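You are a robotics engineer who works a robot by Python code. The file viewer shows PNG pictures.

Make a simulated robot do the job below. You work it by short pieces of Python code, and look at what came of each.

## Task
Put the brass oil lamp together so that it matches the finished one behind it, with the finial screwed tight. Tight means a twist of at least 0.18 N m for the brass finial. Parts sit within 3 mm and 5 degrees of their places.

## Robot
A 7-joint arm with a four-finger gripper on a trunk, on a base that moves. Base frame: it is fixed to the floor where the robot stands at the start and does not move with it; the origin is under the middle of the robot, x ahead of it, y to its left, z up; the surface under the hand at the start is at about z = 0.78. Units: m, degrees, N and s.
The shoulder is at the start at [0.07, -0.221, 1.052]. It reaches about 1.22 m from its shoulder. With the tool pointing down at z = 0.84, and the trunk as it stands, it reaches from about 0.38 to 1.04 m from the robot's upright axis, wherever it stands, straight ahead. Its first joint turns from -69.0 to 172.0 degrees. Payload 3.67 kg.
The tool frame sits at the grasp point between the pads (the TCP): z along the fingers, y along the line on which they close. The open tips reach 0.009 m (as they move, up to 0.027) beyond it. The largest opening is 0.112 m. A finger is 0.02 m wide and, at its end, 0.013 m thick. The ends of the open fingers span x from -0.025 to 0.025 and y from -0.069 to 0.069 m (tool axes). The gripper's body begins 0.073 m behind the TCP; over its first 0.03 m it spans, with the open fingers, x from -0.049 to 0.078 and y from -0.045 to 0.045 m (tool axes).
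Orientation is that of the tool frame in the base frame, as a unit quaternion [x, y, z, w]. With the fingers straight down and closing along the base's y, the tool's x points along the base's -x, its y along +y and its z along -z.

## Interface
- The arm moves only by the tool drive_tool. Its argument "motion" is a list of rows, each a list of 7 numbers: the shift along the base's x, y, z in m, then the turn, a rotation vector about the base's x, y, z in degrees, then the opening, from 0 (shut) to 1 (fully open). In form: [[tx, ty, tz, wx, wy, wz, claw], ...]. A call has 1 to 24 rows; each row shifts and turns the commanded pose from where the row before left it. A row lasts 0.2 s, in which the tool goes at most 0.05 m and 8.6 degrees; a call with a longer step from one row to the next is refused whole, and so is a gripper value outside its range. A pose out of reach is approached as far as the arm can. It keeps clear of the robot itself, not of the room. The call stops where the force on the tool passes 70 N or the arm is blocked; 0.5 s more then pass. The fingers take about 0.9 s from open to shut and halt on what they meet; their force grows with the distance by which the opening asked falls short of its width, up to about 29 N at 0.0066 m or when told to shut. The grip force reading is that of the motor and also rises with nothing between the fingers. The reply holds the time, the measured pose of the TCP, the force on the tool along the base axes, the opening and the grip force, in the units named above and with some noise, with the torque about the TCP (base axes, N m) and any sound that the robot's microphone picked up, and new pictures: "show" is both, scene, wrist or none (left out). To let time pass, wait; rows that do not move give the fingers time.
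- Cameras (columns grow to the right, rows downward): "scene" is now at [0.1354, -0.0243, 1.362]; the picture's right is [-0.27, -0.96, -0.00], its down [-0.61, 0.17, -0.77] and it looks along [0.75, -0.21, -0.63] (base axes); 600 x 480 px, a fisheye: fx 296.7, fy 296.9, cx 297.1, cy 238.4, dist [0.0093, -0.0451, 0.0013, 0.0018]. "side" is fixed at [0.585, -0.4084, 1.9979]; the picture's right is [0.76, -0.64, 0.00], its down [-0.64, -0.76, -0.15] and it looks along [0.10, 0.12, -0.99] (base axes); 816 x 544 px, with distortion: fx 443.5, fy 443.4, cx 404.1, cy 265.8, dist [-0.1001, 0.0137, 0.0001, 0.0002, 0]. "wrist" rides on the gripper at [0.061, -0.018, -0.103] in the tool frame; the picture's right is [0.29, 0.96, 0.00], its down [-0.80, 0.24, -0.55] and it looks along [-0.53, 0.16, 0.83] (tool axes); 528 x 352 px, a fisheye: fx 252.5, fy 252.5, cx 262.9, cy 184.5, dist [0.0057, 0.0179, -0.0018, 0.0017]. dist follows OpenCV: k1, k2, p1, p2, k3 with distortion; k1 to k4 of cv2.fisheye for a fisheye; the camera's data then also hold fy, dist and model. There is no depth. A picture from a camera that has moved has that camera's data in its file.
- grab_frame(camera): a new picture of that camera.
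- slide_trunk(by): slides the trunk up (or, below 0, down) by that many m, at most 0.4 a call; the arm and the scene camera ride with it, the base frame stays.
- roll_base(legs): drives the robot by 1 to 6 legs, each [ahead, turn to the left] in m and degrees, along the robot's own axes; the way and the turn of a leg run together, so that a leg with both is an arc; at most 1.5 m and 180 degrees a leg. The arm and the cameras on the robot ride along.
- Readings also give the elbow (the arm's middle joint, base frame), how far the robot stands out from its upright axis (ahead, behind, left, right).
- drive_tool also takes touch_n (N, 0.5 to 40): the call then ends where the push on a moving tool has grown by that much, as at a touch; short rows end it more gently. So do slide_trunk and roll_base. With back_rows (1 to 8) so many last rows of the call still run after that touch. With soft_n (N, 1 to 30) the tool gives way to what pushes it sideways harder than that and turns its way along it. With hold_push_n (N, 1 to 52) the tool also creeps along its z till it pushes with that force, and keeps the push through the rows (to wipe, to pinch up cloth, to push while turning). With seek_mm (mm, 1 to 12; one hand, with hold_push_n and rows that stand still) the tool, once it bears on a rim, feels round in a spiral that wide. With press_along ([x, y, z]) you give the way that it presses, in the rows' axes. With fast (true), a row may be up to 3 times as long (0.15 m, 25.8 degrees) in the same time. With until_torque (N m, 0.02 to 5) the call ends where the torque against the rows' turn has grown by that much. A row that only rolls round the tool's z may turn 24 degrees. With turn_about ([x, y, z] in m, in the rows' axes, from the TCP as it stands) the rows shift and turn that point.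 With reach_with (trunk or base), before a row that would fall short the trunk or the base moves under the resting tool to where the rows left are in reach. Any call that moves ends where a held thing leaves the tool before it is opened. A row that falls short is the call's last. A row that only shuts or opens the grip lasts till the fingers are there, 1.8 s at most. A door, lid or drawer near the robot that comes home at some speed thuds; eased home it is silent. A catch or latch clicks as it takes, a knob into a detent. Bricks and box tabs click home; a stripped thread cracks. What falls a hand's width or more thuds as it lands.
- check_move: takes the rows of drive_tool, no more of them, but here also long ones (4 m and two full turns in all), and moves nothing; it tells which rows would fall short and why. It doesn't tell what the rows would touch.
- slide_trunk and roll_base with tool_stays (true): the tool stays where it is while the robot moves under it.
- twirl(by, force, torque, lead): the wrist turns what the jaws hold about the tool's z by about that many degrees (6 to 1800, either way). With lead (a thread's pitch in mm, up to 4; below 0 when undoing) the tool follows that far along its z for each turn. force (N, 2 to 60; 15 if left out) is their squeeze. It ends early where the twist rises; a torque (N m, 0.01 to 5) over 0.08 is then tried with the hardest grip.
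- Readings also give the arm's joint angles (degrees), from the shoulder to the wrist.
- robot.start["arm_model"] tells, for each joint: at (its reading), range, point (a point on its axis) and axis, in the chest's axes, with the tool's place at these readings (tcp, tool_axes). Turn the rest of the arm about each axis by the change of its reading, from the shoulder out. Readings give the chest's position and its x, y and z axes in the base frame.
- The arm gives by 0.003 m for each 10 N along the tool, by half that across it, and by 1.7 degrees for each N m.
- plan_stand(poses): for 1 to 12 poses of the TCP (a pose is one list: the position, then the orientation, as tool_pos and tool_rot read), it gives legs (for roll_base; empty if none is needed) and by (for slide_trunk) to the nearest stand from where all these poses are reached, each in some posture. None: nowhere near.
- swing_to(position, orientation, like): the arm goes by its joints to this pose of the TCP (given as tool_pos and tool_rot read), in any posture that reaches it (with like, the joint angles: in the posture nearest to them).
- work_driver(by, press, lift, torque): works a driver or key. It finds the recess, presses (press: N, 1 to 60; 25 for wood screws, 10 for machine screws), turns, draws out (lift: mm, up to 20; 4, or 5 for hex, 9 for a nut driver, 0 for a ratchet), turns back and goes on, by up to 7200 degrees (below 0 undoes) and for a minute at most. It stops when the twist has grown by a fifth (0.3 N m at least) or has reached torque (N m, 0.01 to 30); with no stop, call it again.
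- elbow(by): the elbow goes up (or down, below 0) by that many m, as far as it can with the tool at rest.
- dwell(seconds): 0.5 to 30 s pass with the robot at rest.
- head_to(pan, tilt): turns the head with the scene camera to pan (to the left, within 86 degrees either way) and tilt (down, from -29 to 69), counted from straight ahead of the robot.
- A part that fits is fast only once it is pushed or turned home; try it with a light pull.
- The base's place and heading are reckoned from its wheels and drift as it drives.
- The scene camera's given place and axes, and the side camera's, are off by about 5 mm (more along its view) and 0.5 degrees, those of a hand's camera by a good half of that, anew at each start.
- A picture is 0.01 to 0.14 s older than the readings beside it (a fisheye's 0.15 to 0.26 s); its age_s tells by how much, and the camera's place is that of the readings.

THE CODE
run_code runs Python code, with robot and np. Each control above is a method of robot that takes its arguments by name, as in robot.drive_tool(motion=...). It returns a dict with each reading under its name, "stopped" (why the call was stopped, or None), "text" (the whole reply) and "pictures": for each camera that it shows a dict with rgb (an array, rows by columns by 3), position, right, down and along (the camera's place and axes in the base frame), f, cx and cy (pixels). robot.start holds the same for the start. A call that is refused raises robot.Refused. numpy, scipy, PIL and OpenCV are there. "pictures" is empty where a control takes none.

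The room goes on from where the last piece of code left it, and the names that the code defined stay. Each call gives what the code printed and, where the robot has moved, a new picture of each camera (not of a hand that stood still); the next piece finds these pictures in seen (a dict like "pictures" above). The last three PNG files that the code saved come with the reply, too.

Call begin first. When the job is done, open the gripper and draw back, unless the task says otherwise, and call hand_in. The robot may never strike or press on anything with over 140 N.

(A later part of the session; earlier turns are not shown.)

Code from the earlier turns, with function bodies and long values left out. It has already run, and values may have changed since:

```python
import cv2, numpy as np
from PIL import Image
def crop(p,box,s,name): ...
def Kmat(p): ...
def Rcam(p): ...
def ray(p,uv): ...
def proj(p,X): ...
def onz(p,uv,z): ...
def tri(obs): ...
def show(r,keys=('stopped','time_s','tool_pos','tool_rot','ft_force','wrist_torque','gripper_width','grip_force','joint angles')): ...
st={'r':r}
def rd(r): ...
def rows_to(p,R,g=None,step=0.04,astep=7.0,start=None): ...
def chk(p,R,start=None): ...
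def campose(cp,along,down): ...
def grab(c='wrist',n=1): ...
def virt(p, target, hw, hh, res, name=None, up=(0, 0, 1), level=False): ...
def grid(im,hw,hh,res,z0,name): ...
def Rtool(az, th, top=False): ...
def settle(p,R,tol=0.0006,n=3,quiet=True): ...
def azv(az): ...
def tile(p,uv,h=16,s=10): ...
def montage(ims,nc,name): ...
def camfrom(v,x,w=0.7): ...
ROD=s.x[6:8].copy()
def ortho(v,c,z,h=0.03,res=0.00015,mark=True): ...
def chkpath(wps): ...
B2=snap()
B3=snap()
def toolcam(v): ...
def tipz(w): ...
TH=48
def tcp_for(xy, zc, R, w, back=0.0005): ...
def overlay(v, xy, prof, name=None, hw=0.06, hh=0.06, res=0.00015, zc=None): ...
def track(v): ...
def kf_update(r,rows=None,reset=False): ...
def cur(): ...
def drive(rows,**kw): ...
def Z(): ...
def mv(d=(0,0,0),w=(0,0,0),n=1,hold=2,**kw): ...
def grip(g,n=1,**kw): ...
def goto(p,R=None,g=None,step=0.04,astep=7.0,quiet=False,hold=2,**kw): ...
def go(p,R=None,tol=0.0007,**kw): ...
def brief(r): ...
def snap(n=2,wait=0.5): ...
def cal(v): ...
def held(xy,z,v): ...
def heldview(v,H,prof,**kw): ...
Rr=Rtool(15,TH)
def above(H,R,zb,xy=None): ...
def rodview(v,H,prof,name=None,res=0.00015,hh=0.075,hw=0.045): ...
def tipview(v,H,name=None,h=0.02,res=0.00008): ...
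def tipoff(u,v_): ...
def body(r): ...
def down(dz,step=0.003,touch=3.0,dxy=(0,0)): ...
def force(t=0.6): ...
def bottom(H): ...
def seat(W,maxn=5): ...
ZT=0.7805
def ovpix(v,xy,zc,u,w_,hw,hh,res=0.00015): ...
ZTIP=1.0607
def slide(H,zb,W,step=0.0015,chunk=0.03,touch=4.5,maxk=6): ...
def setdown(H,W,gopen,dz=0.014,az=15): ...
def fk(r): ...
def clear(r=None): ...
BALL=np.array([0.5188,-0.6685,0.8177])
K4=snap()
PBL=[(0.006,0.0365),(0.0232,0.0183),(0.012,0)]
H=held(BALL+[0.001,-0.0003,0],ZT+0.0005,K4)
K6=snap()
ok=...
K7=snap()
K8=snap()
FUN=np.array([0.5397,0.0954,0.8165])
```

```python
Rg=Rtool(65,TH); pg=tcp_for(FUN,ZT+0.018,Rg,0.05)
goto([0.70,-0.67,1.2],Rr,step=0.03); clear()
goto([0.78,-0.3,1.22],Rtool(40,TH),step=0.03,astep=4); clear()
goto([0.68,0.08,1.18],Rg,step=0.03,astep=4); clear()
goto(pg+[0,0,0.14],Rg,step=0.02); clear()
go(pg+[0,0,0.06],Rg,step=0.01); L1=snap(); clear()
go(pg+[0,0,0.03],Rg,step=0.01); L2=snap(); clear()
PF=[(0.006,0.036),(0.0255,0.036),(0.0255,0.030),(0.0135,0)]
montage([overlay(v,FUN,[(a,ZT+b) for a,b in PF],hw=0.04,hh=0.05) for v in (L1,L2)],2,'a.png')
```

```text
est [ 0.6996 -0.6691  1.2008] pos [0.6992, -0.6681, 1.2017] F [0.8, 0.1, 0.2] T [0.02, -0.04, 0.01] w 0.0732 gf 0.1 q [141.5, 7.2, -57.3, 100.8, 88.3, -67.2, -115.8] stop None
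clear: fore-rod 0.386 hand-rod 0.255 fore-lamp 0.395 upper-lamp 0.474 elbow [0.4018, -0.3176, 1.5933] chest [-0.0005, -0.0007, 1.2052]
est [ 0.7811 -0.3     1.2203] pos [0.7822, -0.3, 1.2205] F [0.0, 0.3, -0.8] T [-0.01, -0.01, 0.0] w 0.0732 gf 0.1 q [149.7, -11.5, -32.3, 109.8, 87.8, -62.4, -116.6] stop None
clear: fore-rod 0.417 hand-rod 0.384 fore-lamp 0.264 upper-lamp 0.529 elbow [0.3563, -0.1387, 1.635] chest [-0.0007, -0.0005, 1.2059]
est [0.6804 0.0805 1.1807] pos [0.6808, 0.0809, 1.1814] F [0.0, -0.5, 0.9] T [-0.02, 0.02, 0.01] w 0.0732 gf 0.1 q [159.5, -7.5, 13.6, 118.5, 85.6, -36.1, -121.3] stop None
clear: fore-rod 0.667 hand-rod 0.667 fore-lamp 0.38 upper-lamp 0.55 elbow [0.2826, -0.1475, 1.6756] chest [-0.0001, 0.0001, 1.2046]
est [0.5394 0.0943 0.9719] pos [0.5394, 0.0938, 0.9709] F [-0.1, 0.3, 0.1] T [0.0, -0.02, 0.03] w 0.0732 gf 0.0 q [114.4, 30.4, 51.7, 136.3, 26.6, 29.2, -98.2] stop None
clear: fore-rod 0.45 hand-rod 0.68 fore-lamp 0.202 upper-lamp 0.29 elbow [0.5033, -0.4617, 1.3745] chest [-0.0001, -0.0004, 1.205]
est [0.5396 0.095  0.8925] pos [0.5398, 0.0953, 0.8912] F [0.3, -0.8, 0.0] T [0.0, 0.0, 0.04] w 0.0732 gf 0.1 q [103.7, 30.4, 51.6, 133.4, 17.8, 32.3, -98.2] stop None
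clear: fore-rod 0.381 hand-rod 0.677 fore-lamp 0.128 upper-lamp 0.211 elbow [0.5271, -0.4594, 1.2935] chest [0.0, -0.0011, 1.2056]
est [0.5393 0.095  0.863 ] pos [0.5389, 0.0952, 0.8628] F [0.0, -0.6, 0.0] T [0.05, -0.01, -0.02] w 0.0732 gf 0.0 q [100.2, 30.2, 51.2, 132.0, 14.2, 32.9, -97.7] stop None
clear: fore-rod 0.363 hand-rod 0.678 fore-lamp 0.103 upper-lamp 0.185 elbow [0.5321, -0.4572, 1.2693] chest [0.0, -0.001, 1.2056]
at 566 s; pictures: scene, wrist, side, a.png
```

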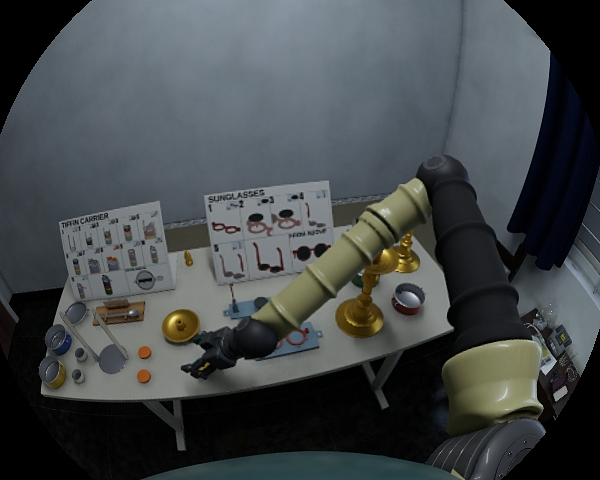

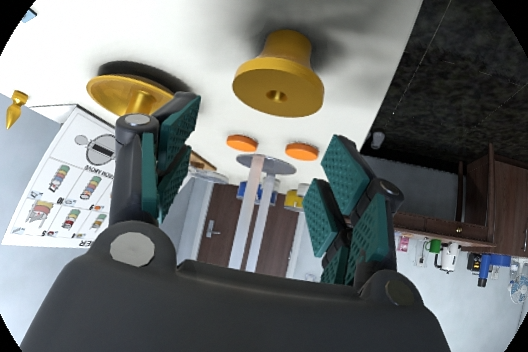

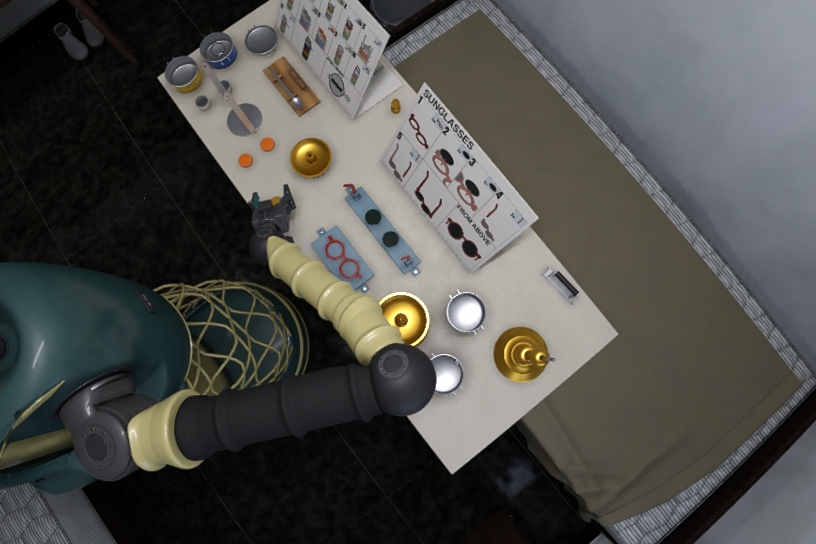

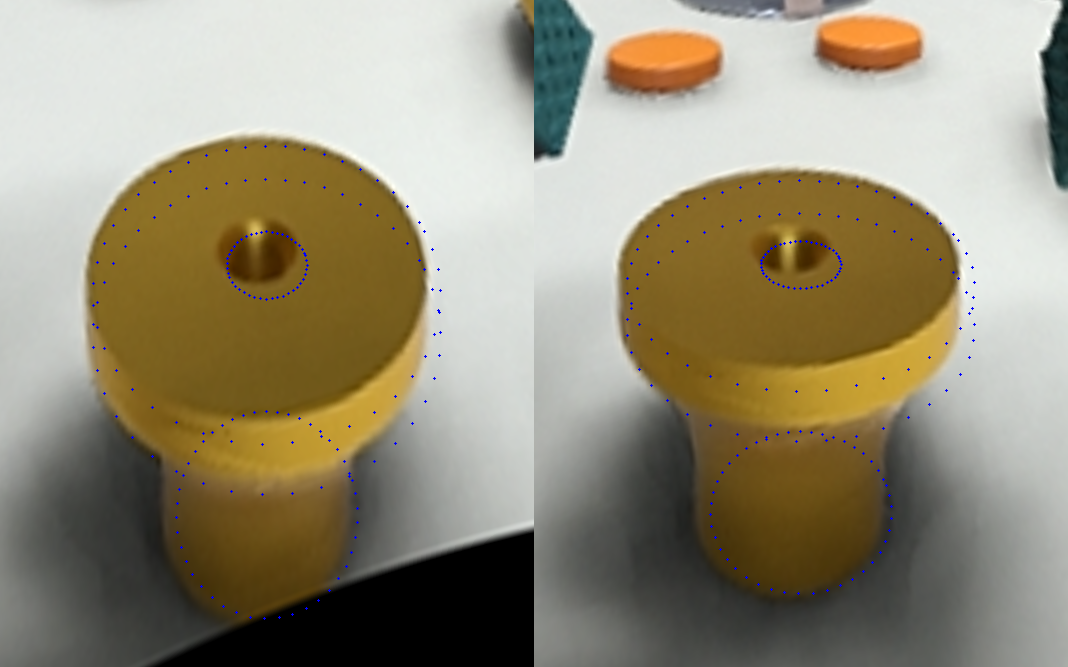

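```python
zc=ZT+np.mean([b for a,b in PF])
oL=[(cal(L1),ovpix(L1,FUN,zc,257,251,0.04,0.05)),(cal(L2),ovpix(L2,FUN,zc,257,250,0.04,0.05))]
print(tri(oL)); print(tri(oL+[(cal(B2),(180.5,12.5)),(cal(B3),(247.3,98.5))]))
r=rd(robot.elbow(by=0.10)); kf_update(r,None); clear(); brief(r)
```

```text
(array([0.5381, 0.0953, 0.8189]), [array([-0.,  0.]), array([-0., -0.])])
(array([0.5389, 0.096 , 0.8182]), [array([-0.8, -0.1]), array([-0.8, -0.5]), array([-0.6, -0.7]), array([ 1.5, -0.1])])
clear: fore-rod 0.456 hand-rod 0.678 fore-lamp 0.178 upper-lamp 0.251 elbow [0.543, -0.3759, 1.3567] chest [0.0006, -0.0008, 1.2026]
est [0.5394 0.0949 0.8632] pos [0.5398, 0.0945, 0.8639] F [-0.3, -1.0, 0.2] T [0.0, -0.01, 0.03] w 0.0732 gf 0.1 q [111.5, 20.2, 39.0, 132.1, -4.2, 31.5, -69.3] stop None
at 567 s; pictures: scene, wrist, side
```

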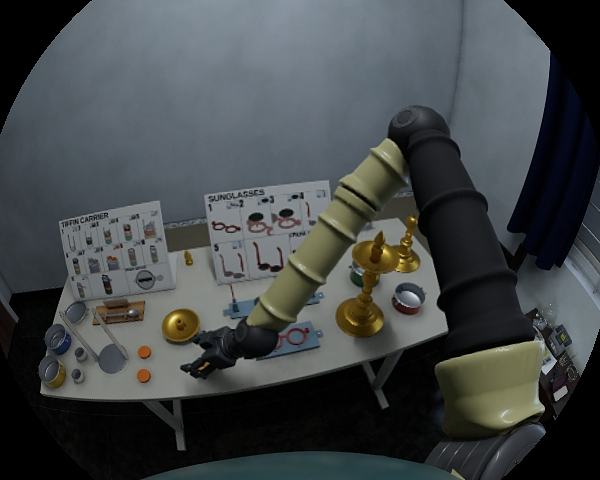

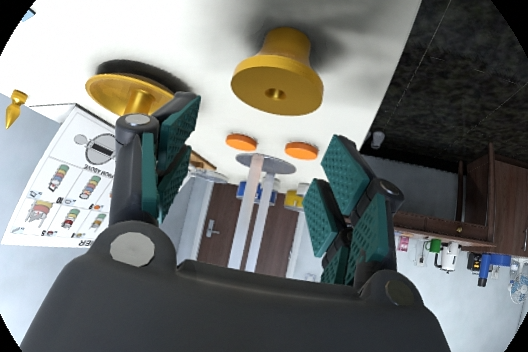

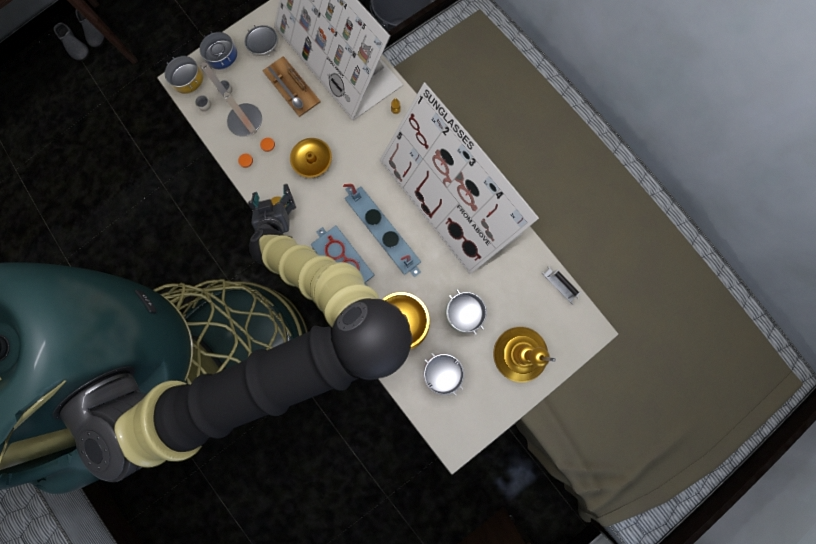

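```python
FUN=np.array([0.5381,0.0956,0.8187]); pg=tcp_for(FUN,ZT+0.020,Rg,0.05)
go(pg+[0,0,0.012],Rg,g=0.58,step=0.005); clear()
go(pg,Rg,step=0.004); clear(); L3=snap()
PF=[(0.006,0.038),(0.025,0.038),(0.025,0.032),(0.014,0)]
overlay(L3,FUN,[(a,ZT+b) for a,b in PF],'a.png',hw=0.05,hh=0.05);
```

```text
est [0.5379 0.0952 0.8471] pos [0.5377, 0.0956, 0.8475] F [0.8, -0.3, 0.0] T [-0.01, -0.02, -0.02] w 0.0651 gf 0.1 q [109.4, 20.2, 38.7, 131.3, -5.9, 31.7, -69.6] stop None
clear: fore-rod 0.443 hand-rod 0.678 fore-lamp 0.164 upper-lamp 0.233 elbow [0.5445, -0.3778, 1.3405] chest [0.0004, -0.0003, 1.2027]
est [0.5379 0.0952 0.8351] pos [0.538, 0.0957, 0.8356] F [0.1, 0.2, 0.0] T [0.02, 0.02, 0.01] w 0.0651 gf 0.2 q [107.9, 20.1, 38.5, 130.6, -7.0, 32.2, -69.6] stop None
clear: fore-rod 0.434 hand-rod 0.677 fore-lamp 0.155 upper-lamp 0.222 elbow [0.5509, -0.3789, 1.3275] chest [0.0004, -0.001, 1.2038]
at 570 s; pictures: scene, wrist, side, a.png
```

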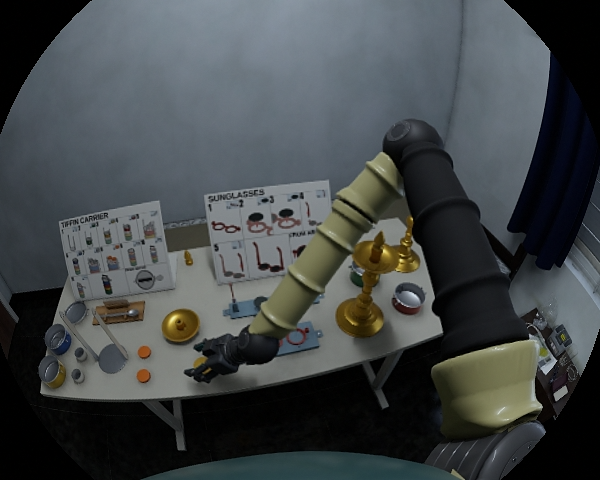

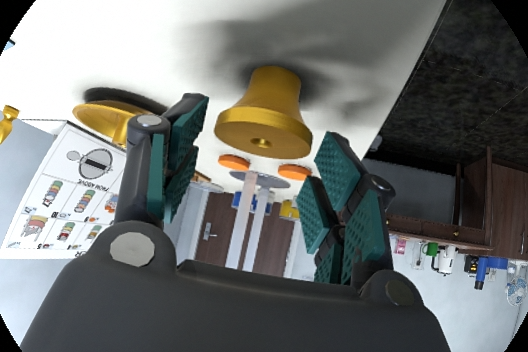

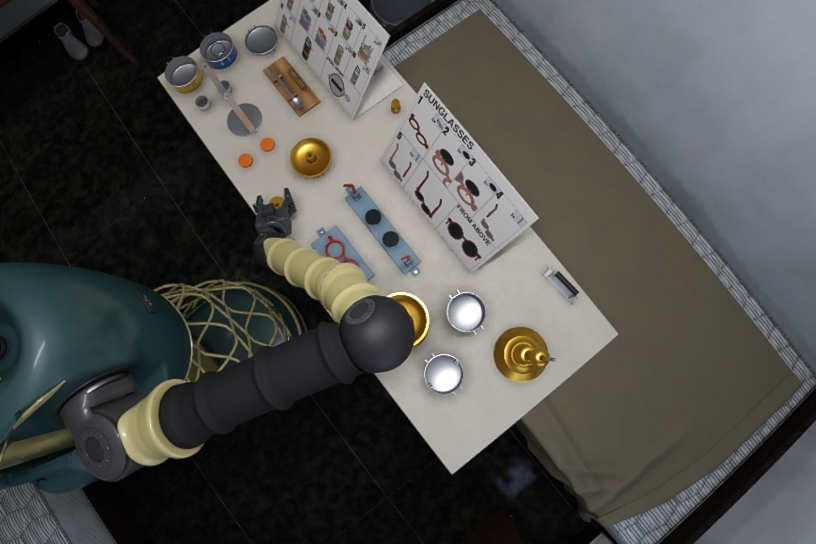

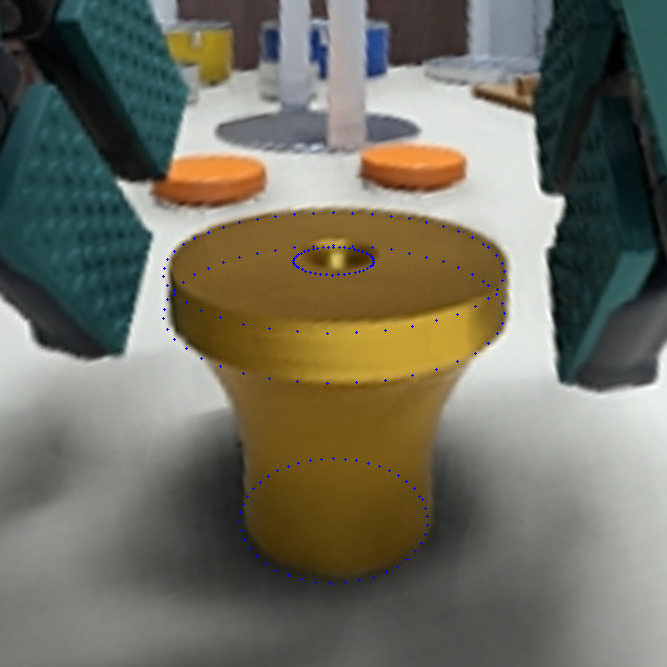

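```python
yv=Rg.apply([0,1,0]); mv(-0.0006*yv)
grip(0.48,2); r=grip(0.28,3); brief(r)
L4=snap(); H=held(FUN-0.0007*yv,ZT+0.0008,L4); print(H)
mv((0,0,0.01),n=5); mv((0,0,0.04),n=5); L5=snap(); brief(st['r']); print(force(1.5)); clear()
montage([heldview(v,H,PF,hw=0.04,hh=0.045) for v in (L4,L5)],2,'a.png')
```

```text
est [0.5386 0.095  0.8353] pos [0.5395, 0.0949, 0.8362] F [-0.8, -0.4, 0.5] T [-0.04, -0.01, 0.03] w 0.0487 gf 29.4 q [108.0, 20.0, 38.5, 130.7, -6.6, 32.6, -69.4] stop None
{'p': array([ 0.04  , -0.0004,  0.036 ]), 'ax': array([-0.7443,  0.0018, -0.6678])}
est [0.5385 0.0952 0.8852] pos [0.5377, 0.0956, 0.8856] F [-0.1, -0.3, -2.5] T [0.01, 0.03, 0.0] w 0.0487 gf 28.4 q [114.5, 19.9, 39.0, 133.3, -3.3, 30.6, -67.9] stop None
[ 0.16  0.13 -2.04]
clear: fore-rod 0.478 hand-rod 0.679 fore-lamp 0.199 upper-lamp 0.277 elbow [0.5331, -0.374, 1.3836] chest [0.0004, -0.001, 1.2037]
at 578 s; pictures: scene, wrist, side, a.png
```

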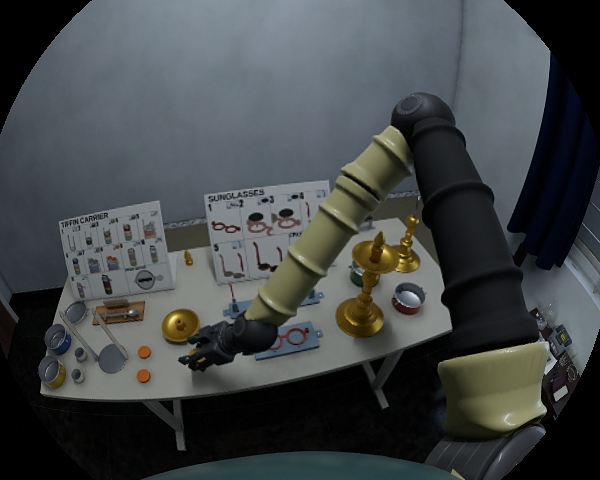

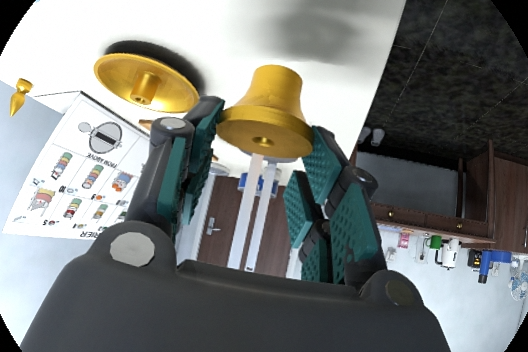

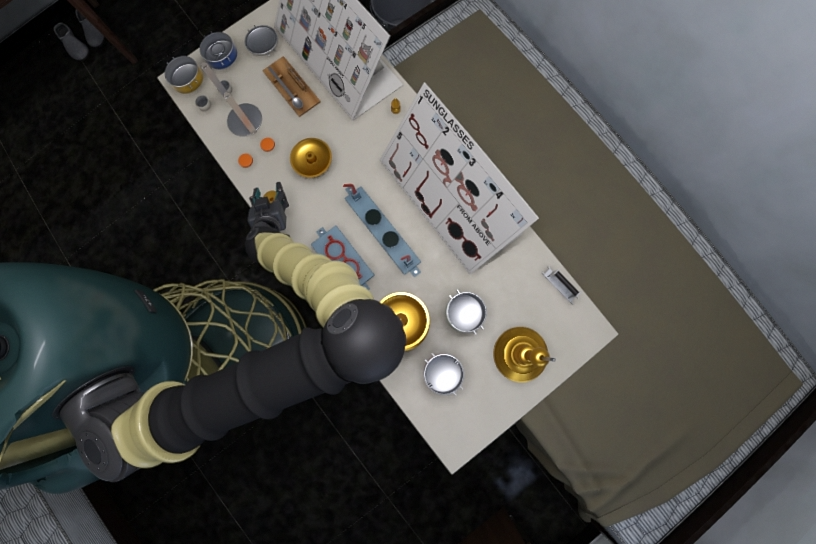

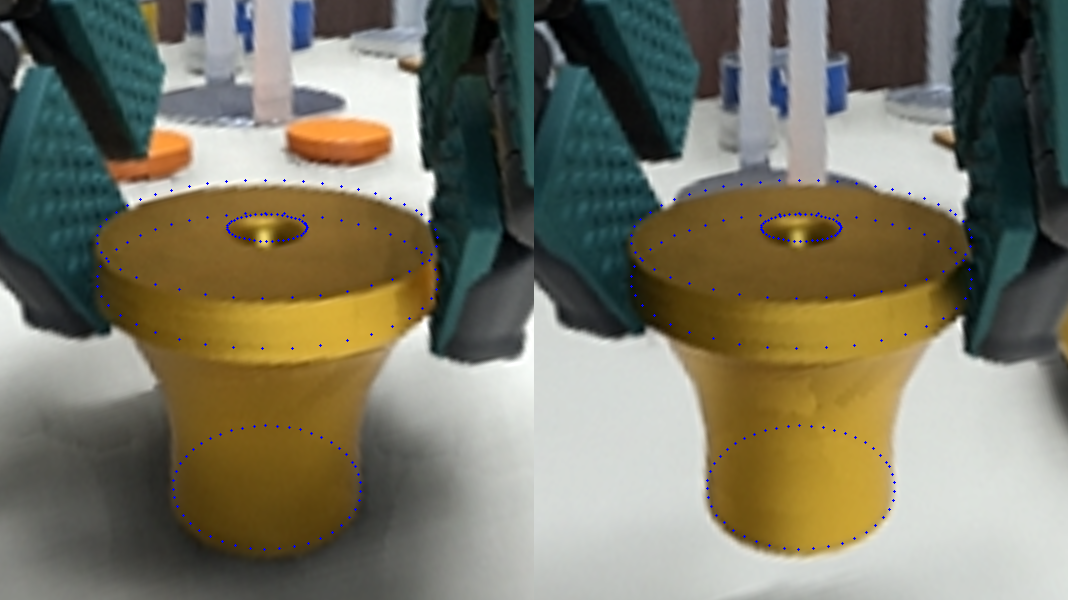

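```python
H=held(FUN-0.0005*yv,ZT+0.0001,L4)
goto(pg+[0,0,0.14],Rg,step=0.02); clear()
goto([0.68,0.08,1.18],Rg,step=0.02,astep=3); clear()
goto([0.78,-0.15,1.22],Rtool(48,TH),step=0.02,astep=3); clear()
goto([0.78,-0.4,1.22],Rtool(32,TH),step=0.02,astep=3); clear()
goto([0.78,-0.6,1.21],Rtool(18,TH),step=0.02,astep=3); clear()
```

```text
est [0.5379 0.0954 0.9751] pos [0.538, 0.0963, 0.9754] F [-0.5, 0.3, -2.3] T [-0.01, -0.02, 0.05] w 0.0487 gf 28.7 q [126.0, 20.6, 40.1, 136.4, 2.9, 24.6, -66.1] stop None
clear: fore-rod 0.559 hand-rod 0.682 fore-lamp 0.271 upper-lamp 0.368 elbow [0.4883, -0.3792, 1.4732] chest [-0.0012, -0.0009, 1.2072]
est [0.6798 0.08   1.1796] pos [0.6795, 0.08, 1.179] F [0.8, 0.2, -2.9] T [-0.01, -0.01, -0.02] w 0.0487 gf 29.1 q [146.5, 20.5, 36.6, 118.9, 8.5, -7.5, -59.7] stop None
clear: fore-rod 0.653 hand-rod 0.667 fore-lamp 0.372 upper-lamp 0.488 elbow [0.3665, -0.3837, 1.6029] chest [-0.0014, -0.0008, 1.2072]
est [ 0.7801 -0.1489  1.2199] pos [0.7801, -0.1479, 1.2199] F [0.3, -0.3, -1.8] T [0.0, -0.02, 0.01] w 0.0487 gf 28.7 q [154.5, 29.5, 18.3, 111.6, 9.2, -16.3, -60.9] stop None
clear: fore-rod 0.505 hand-rod 0.502 fore-lamp 0.287 upper-lamp 0.511 elbow [0.2982, -0.4648, 1.6039] chest [-0.0016, -0.0007, 1.207]
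est [ 0.7797 -0.4007  1.2202] pos [0.7794, -0.4014, 1.2203] F [-0.6, 1.2, -1.6] T [0.01, -0.01, 0.03] w 0.0487 gf 28.9 q [164.5, 38.5, -1.7, 107.9, 6.3, -20.2, -61.8] stop None
clear: fore-rod 0.38 hand-rod 0.316 fore-lamp 0.28 upper-lamp 0.531 elbow [0.213, -0.5479, 1.5836] chest [0.0013, -0.0006, 1.2053]
est [ 0.7797 -0.5996  1.2103] pos [0.7794, -0.5992, 1.2106] F [-0.7, -0.4, -1.9] T [-0.03, 0.02, 0.0] w 0.0487 gf 28.9 q [166.7, 42.9, -13.9, 97.4, 5.8, -23.7, -61.8] stop None
clear: fore-rod 0.342 hand-rod 0.225 fore-lamp 0.366 upper-lamp 0.534 elbow [0.1914, -0.5817, 1.5615] chest [0.0013, -0.0004, 1.2058]
at 593 s; pictures: scene, wrist, side
```

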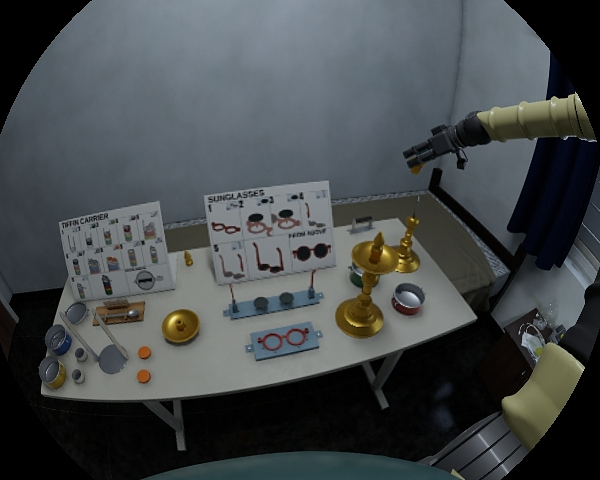

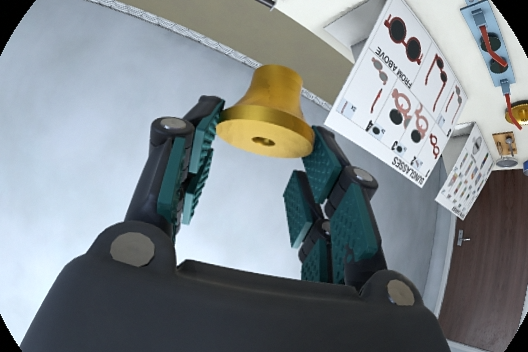

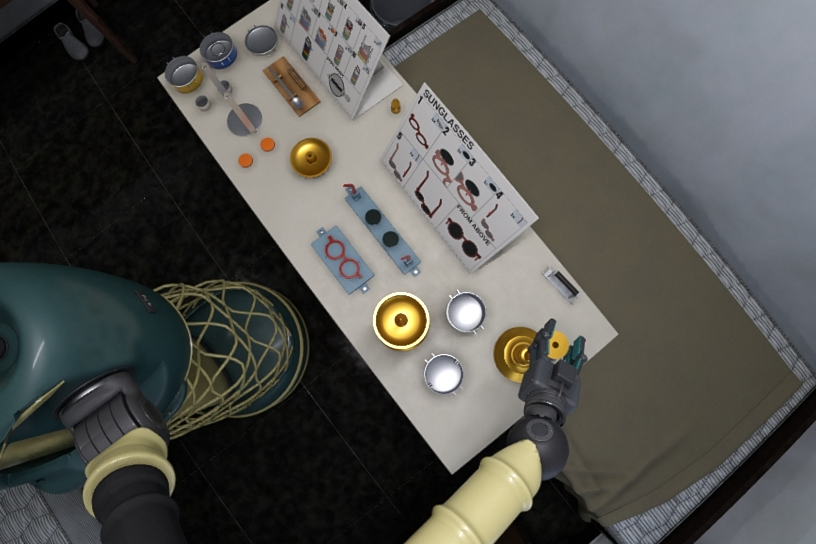

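```python
r=rd(robot.elbow(by=0.06)); kf_update(r,None); clear()
go(above(H,Rr,ZTIP+0.05),Rr,step=0.015); clear()
go(above(H,Rr,ZTIP+0.018,ROD+[-0.0008,-0.0004]),Rr,step=0.005); clear()
L6=snap(); tipview(L6,H,'b.png'); rodview(L6,H,PF,'a.png',hh=0.065)
```

```text
clear: fore-rod 0.341 hand-rod 0.224 fore-lamp 0.366 upper-lamp 0.527 elbow [0.2469, -0.4837, 1.6176] chest [0.0009, -0.0006, 1.2045]
est [ 0.7886 -0.6525  1.1652] pos [0.7887, -0.6541, 1.1653] F [-0.3, 1.3, -1.2] T [0.01, 0.02, 0.0] w 0.0487 gf 28.4 q [157.0, 34.0, -24.5, 93.3, 47.0, -29.2, -94.8] stop None
clear: fore-rod 0.302 hand-rod 0.176 fore-lamp 0.375 upper-lamp 0.514 elbow [0.2637, -0.5283, 1.5817] chest [-0.0002, -0.0016, 1.204]
est [ 0.7879 -0.6526  1.1334] pos [0.7881, -0.6537, 1.1339] F [0.2, -1.3, -1.6] T [-0.03, -0.02, 0.0] w 0.0487 gf 28.7 q [155.5, 36.1, -23.1, 93.8, 47.5, -27.2, -96.9] stop None
clear: fore-rod 0.277 hand-rod 0.149 fore-lamp 0.36 upper-lamp 0.508 elbow [0.27, -0.5413, 1.5654] chest [-0.0003, -0.0015, 1.2041]
held bottom [ 0.7879 -0.6524  1.0787] axis [ 0.0045 -0.0011  1.    ] rod [ 0.7887 -0.652 ]
at 599 s; pictures: scene, wrist, side, b.png, a.png
```

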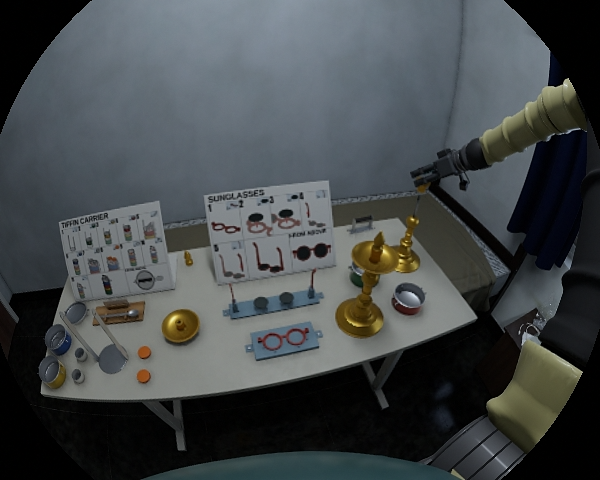

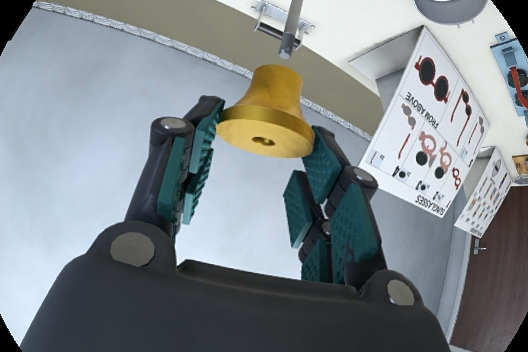

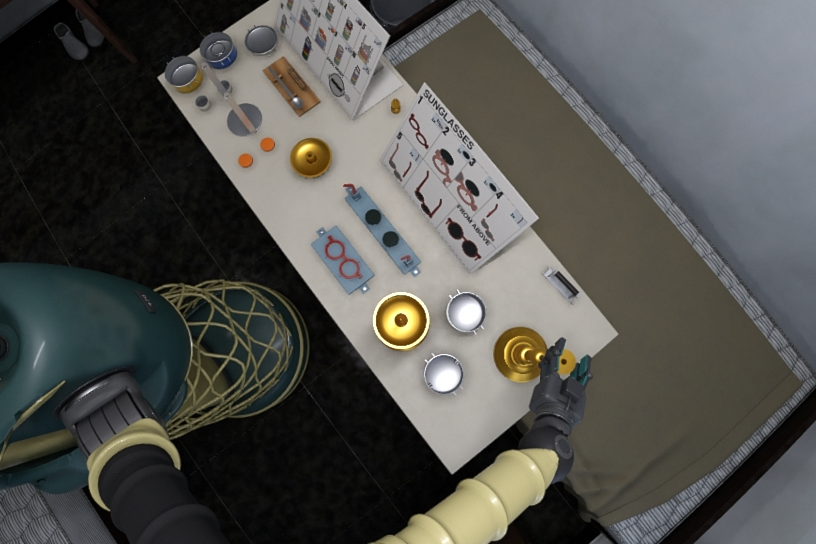

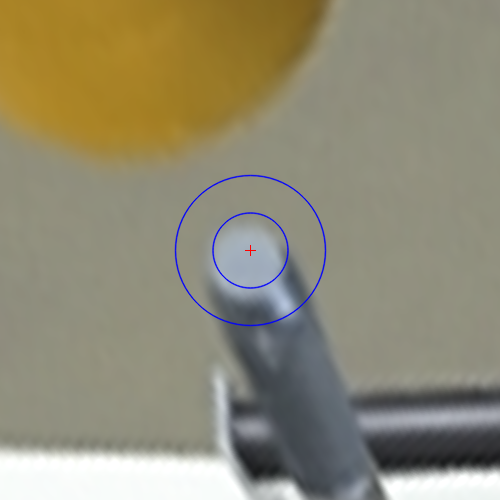

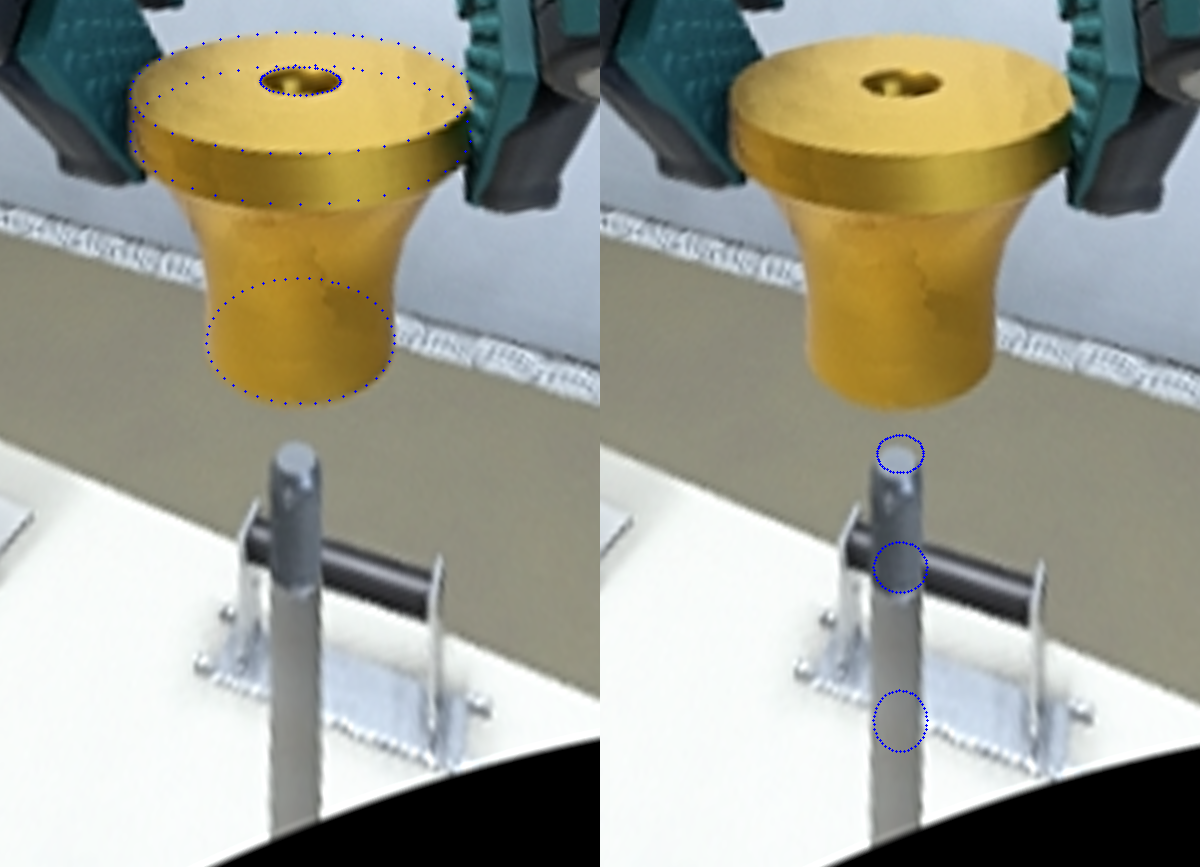

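```python
mv((-0.0004,0.0004,-0.008),n=3)
ok=slide(H,1.045,2.05,step=0.001,touch=3.5,maxk=3,chunk=0.013)
if ok: ok=slide(H,0.985,2.05,step=0.001,touch=4,maxk=4,chunk=0.02)
L7=snap(); rodview(L7,H,PF,'a.png',hh=0.085,res=0.0002)
if ok and setdown(H,2.05,0.68):
    p,R=cur(); back=-np.r_[azv(15),0]
    goto(p+back*0.075+[0,0,0.01],R,step=0.01)
L8=snap(); overlay(L8,ROD,[(0.014,0.940),(0.014,0.9755),(0.025,1.0135),(0.003,ZTIP)],'b.png',hw=0.07,hh=0.1,res=0.0002);
```

```text
b [ 0.7873 -0.6523  1.058 ] F [ 0.02 -0.18 -2.01] lean -0.0004 w 0.0487
  b [ 0.7874 -0.6524  1.0451] F [ 0.6  -0.33 -2.26] lean -0.0004 w 0.0487
  b [ 0.7876 -0.6524  1.0252] F [ 0.68  0.7  -2.52] lean -0.0003 w 0.0487
  shifted [0.0006 0.0006] [-0.15 -0.2  -1.84]
  b [ 0.7882 -0.6519  1.005 ] F [ 0.12 -0.75 -2.05] lean -0.0026 w 0.0487
  b [ 0.7882 -0.6518  0.9849] F [-0.4  -0.55 -1.9 ] lean -0.0026 w 0.0487
held bottom [ 0.7886 -0.6519  0.9848] axis [0.0058 0.0006 1.    ] rod [ 0.7887 -0.652 ]
STOP: stopped in row 15: the force on the tool changed by as much as was asked; the commanded pose now lies on the row's line, as far along as the tool got
[ 0.7886 -0.651   0.9764] [ 1.06 -1.06 -0.21]
seat [ 0.7886 -0.651   0.9764] [ 0.74 -1.41 -0.19]
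est [ 0.7888 -0.6509  1.0307] pos [0.7888, -0.6508, 1.0304] F [-0.7, -0.8, -0.5] T [0.01, 0.01, 0.02] w 0.0759 gf 0.0 q [150.1, 45.8, -16.3, 94.7, 47.7, -19.0, -105.2] stop None
est [ 0.7162 -0.6705  1.0411] pos [0.7159, -0.6708, 1.0418] F [-0.6, -0.5, 0.0] T [-0.01, 0.01, 0.0] w 0.0759 gf 0.0 q [160.6, 47.6, -25.5, 101.1, 46.1, -19.5, -108.2] stop None
at 633 s; pictures: scene, wrist, side, a.png, b.png
```

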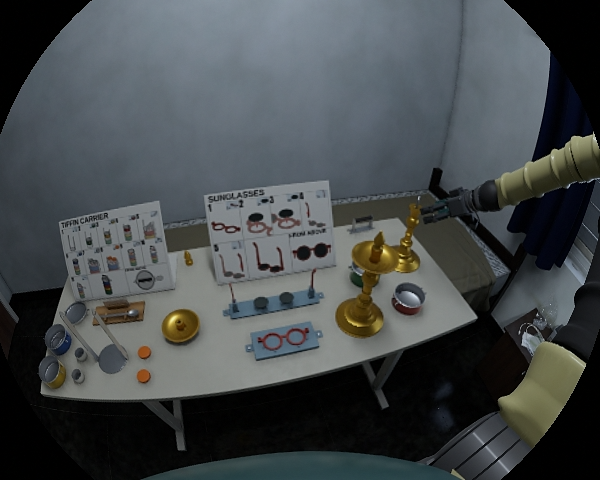

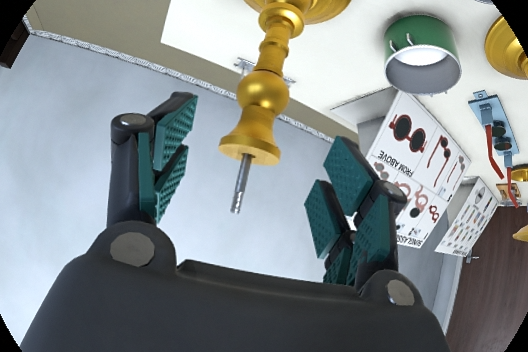

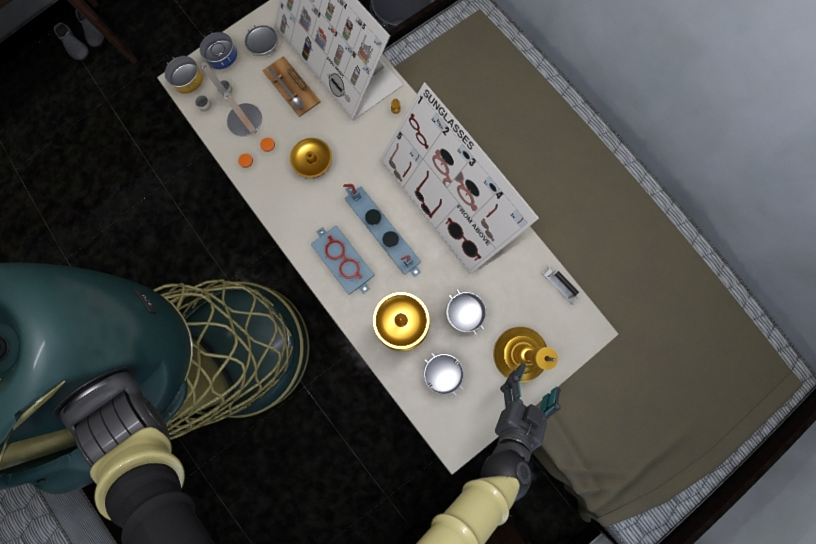

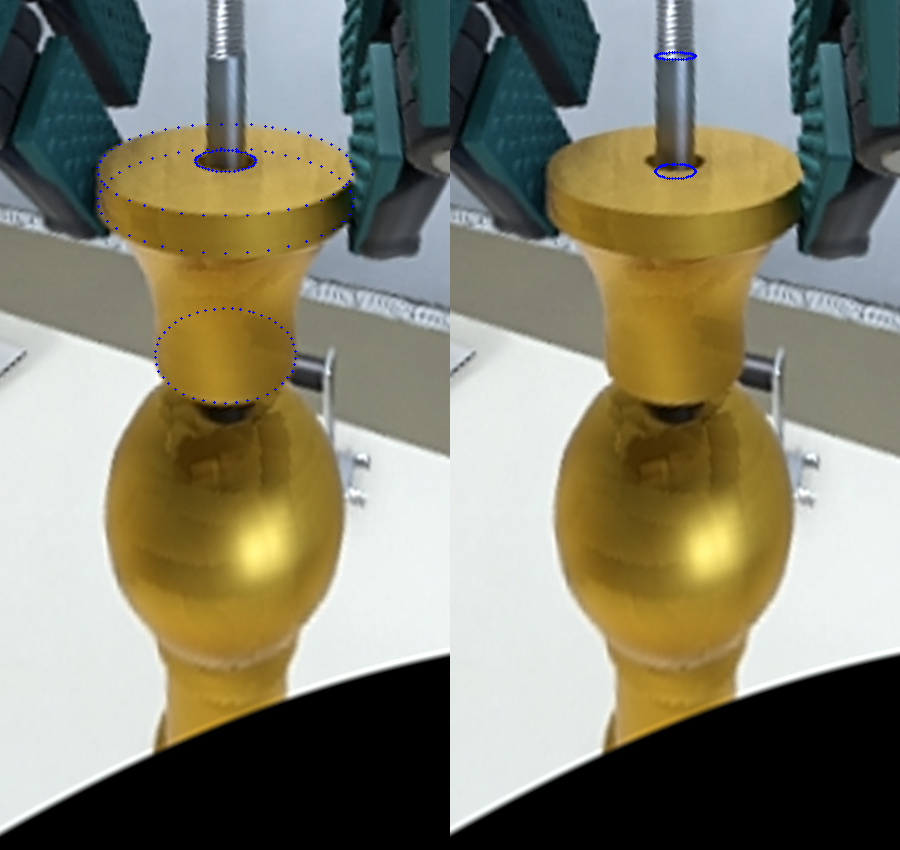

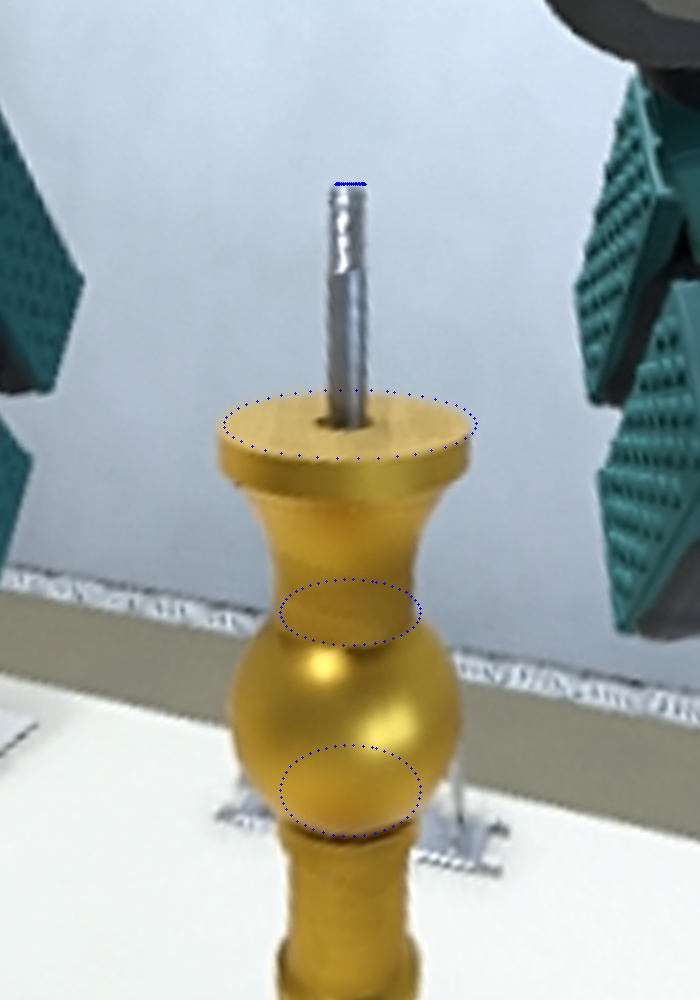

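```python
goto([0.70,-0.67,1.17],Rr,step=0.03)
r=rd(robot.elbow(by=0.05)); kf_update(r,None); clear()
Rv=Rtool(-30,0)
goto([0.76,-0.655,1.17],Rv,step=0.02,astep=4); clear()
go(np.r_[ROD,1.105],Rv,step=0.01); M0=snap(); clear()
Image.fromarray(ortho(M0,ROD,ZTIP,h=0.02,res=0.00008,mark=(0.003,0.006))).save('b.png')
goto([0.76,-0.62,1.2],Rv,step=0.03)
goto([0.72,-0.3,1.21],Rtool(-10,0),step=0.03); clear()
goto([0.70,0.12,1.15],Rtool(10,0),step=0.03); clear()
Rg=Rtool(10,0); DISH=np.array([0.6985,0.1535,0.816])
grip(0.4,1)
go(DISH+[0,0,0.09],Rg,step=0.02); M1=snap(); clear()
go(DISH+[0,0,0.045],Rg,step=0.01); M2=snap(); clear()
montage([ortho(v,DISH,DISH[2],h=0.025,res=0.0001,mark=(0.006,0.012)) for v in (M1,M2)],2,'a.png')
```

```text
est [ 0.7007 -0.6703  1.17  ] pos [0.7017, -0.6707, 1.17] F [-0.2, 0.2, 0.5] T [-0.02, 0.02, 0.0] w 0.0759 gf 0.1 q [167.0, 35.0, -32.5, 101.5, 45.2, -29.6, -98.5] stop None
clear: fore-rod 0.362 hand-rod 0.23 fore-lamp 0.395 upper-lamp 0.531 elbow [0.2379, -0.4876, 1.6185] chest [0.0007, -0.0004, 1.2049]
est [ 0.7594 -0.6546  1.1701] pos [0.7587, -0.6542, 1.1702] F [0.4, -0.9, -0.3] T [-0.01, 0.0, -0.03] w 0.0759 gf 0.1 q [127.3, 1.5, -57.1, 75.7, 43.1, -73.5, -28.8] stop None
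clear: fore-rod 0.334 hand-rod 0.202 fore-lamp 0.358 upper-lamp 0.399 elbow [0.4982, -0.2661, 1.5016] chest [0.0004, -0.0019, 1.2045]
est [ 0.7886 -0.652   1.105 ] pos [0.7886, -0.6519, 1.1051] F [0.3, 0.2, 0.3] T [-0.01, -0.01, 0.0] w 0.0759 gf 0.0 q [122.8, 2.9, -54.1, 73.7, 45.1, -69.7, -27.5] stop None
clear: fore-rod 0.266 hand-rod 0.133 fore-lamp 0.314 upper-lamp 0.365 elbow [0.515, -0.2768, 1.4678] chest [0.0002, -0.002, 1.2048]
est [ 0.7593 -0.62    1.1998] pos [0.758, -0.6201, 1.1995] F [0.3, 0.0, -0.2] T [-0.01, 0.0, -0.01] w 0.0759 gf 0.1 q [129.8, -1.4, -56.6, 77.7, 42.7, -74.9, -27.4] stop None
est [ 0.7198 -0.2995  1.2099] pos [0.7196, -0.299, 1.2098] F [0.1, 0.6, -0.1] T [0.03, -0.02, 0.01] w 0.0759 gf 0.1 q [153.3, -14.0, -22.1, 101.3, 25.2, -59.9, -18.0] stop None
clear: fore-rod 0.518 hand-rod 0.432 fore-lamp 0.35 upper-lamp 0.54 elbow [0.3318, -0.11, 1.6441] chest [0.0002, -0.0018, 1.2048]
est [0.7003 0.1205 1.1494] pos [0.7005, 0.1209, 1.1488] F [-0.1, -0.7, 0.2] T [-0.03, 0.04, -0.03] w 0.0759 gf 0.1 q [149.6, -11.9, 27.5, 94.1, -5.4, -53.9, 23.1] stop None
clear: fore-rod 0.831 hand-rod 0.797 fore-lamp 0.556 upper-lamp 0.532 elbow [0.3528, -0.0986, 1.6214] chest [0.0002, -0.0007, 1.2051]
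est [0.6985 0.1535 0.906 ] pos [0.6998, 0.1522, 0.9069] F [0.4, 0.6, 0.4] T [0.03, 0.02, 0.02] w 0.0451 gf 0.0 q [129.4, -15.4, 28.3, 94.2, -21.9, -36.5, 37.3] stop None
clear: fore-rod 0.771 hand-rod 0.811 fore-lamp 0.477 upper-lamp 0.465 elbow [0.4749, -0.0685, 1.4929] chest [0.0005, 0.0002, 1.2032]
est [0.6987 0.1535 0.8609] pos [0.6992, 0.1536, 0.8606] F [0.1, -0.2, 0.1] T [0.01, -0.04, 0.0] w 0.0451 gf 0.2 q [124.6, -15.3, 28.2, 93.0, -27.4, -34.5, 41.4] stop None
clear: fore-rod 0.753 hand-rod 0.812 fore-lamp 0.457 upper-lamp 0.443 elbow [0.4977, -0.0684, 1.4614] chest [0.0004, 0.0001, 1.2035]
at 659 s; pictures: scene, wrist, side, b.png, a.png
```

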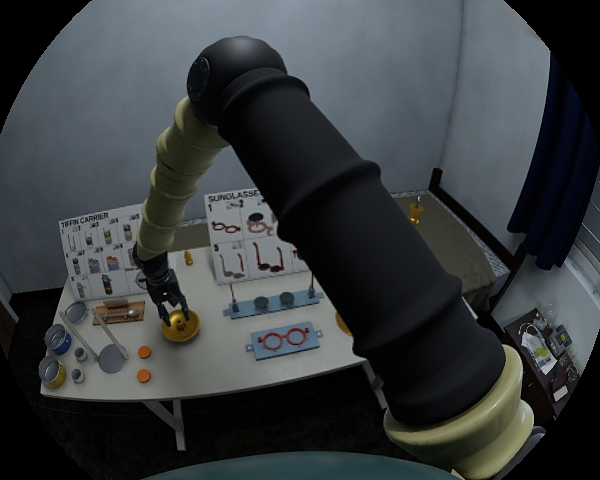

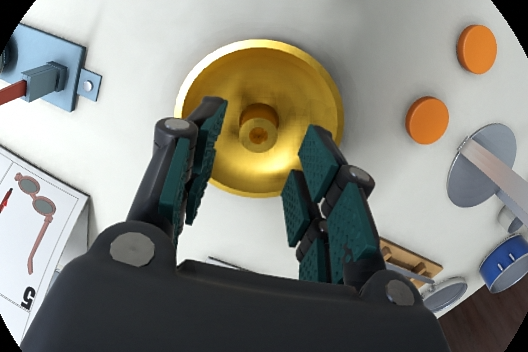

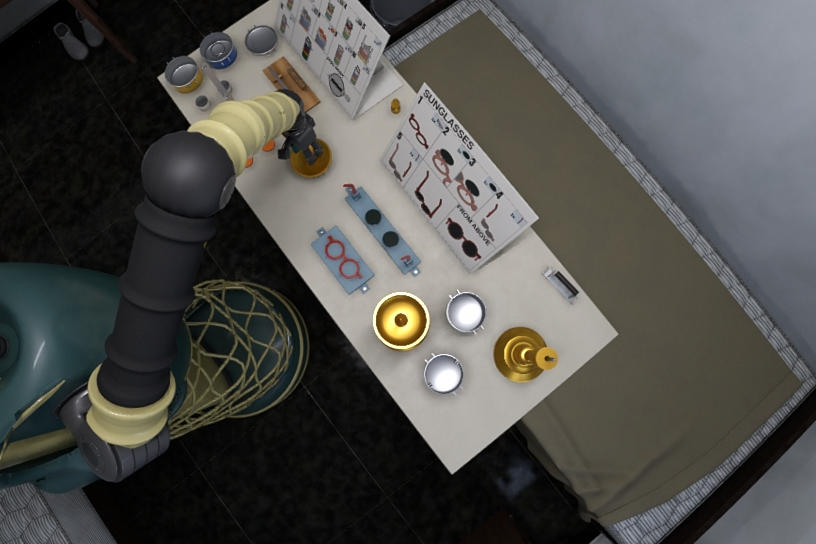

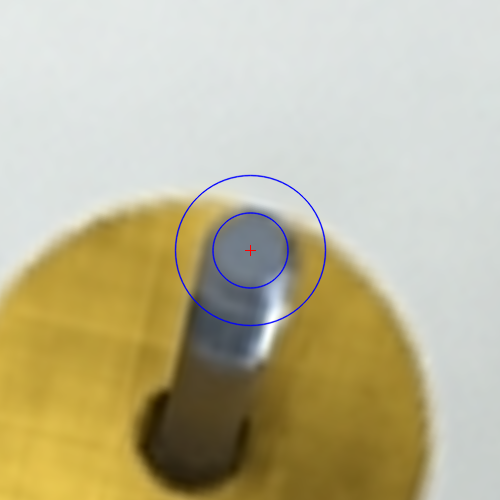

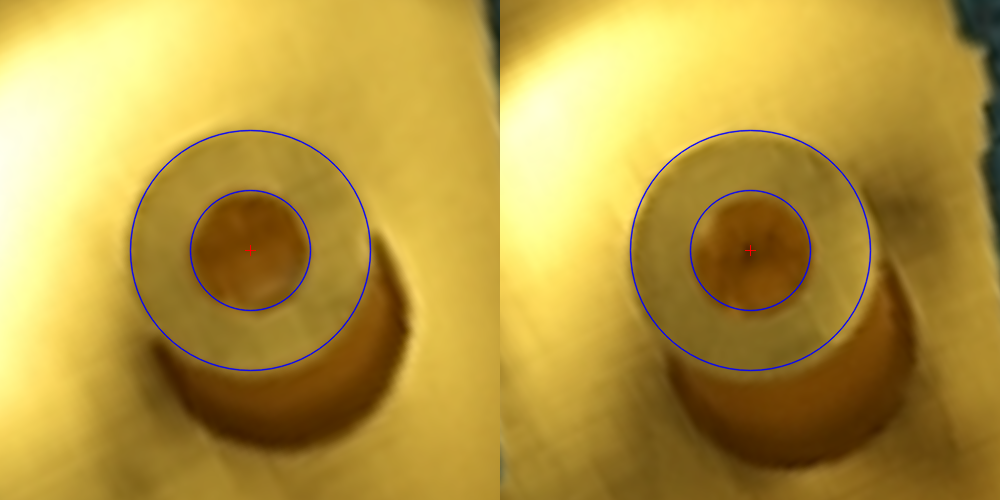

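```python
grip(0.32,1)
r=down(0.036,step=0.0018,touch=4,dxy=(-0.0006,-0.0001)); print(force()); brief(st['r'])
M3=snap()
grip(0.23,2); r=grip(0.05,3); brief(r)
M4=snap()
mv((0,0,0.01),n=5); mv((0,0,0.04),n=5); M5=snap(); brief(st['r']); print(force(1.5))
montage([cv2.resize(a['rgb'][20:280,130:400],None,fx=2,fy=2,interpolation=cv2.INTER_CUBIC) for a in (M3,M4,M5)],2,'a.png')
```

```text
[ 0.29 -0.11 -0.52]
est [0.6985 0.1534 0.8253] pos [0.6983, 0.1532, 0.8266] F [0.6, 0.7, 0.3] T [0.0, 0.02, 0.01] w 0.036 gf 0.1 q [121.8, -16.6, 26.4, 92.0, -27.6, -32.3, 41.5] stop None
est [0.6985 0.1534 0.8253] pos [0.6982, 0.1533, 0.8263] F [-0.6, 0.8, 1.3] T [-0.06, -0.03, -0.01] w 0.0227 gf 28.0 q [121.8, -16.5, 26.4, 92.0, -27.6, -32.3, 41.5] stop None
est [0.6985 0.1533 0.8754] pos [0.6983, 0.1527, 0.8747] F [-0.3, 0.4, -3.9] T [-0.03, -0.01, -0.01] w 0.0227 gf 28.6 q [126.1, -15.1, 28.4, 93.7, -26.2, -35.0, 40.5] stop None
[-0.07  0.07 -3.82]
at 673 s; pictures: scene, wrist, side, a.png
```

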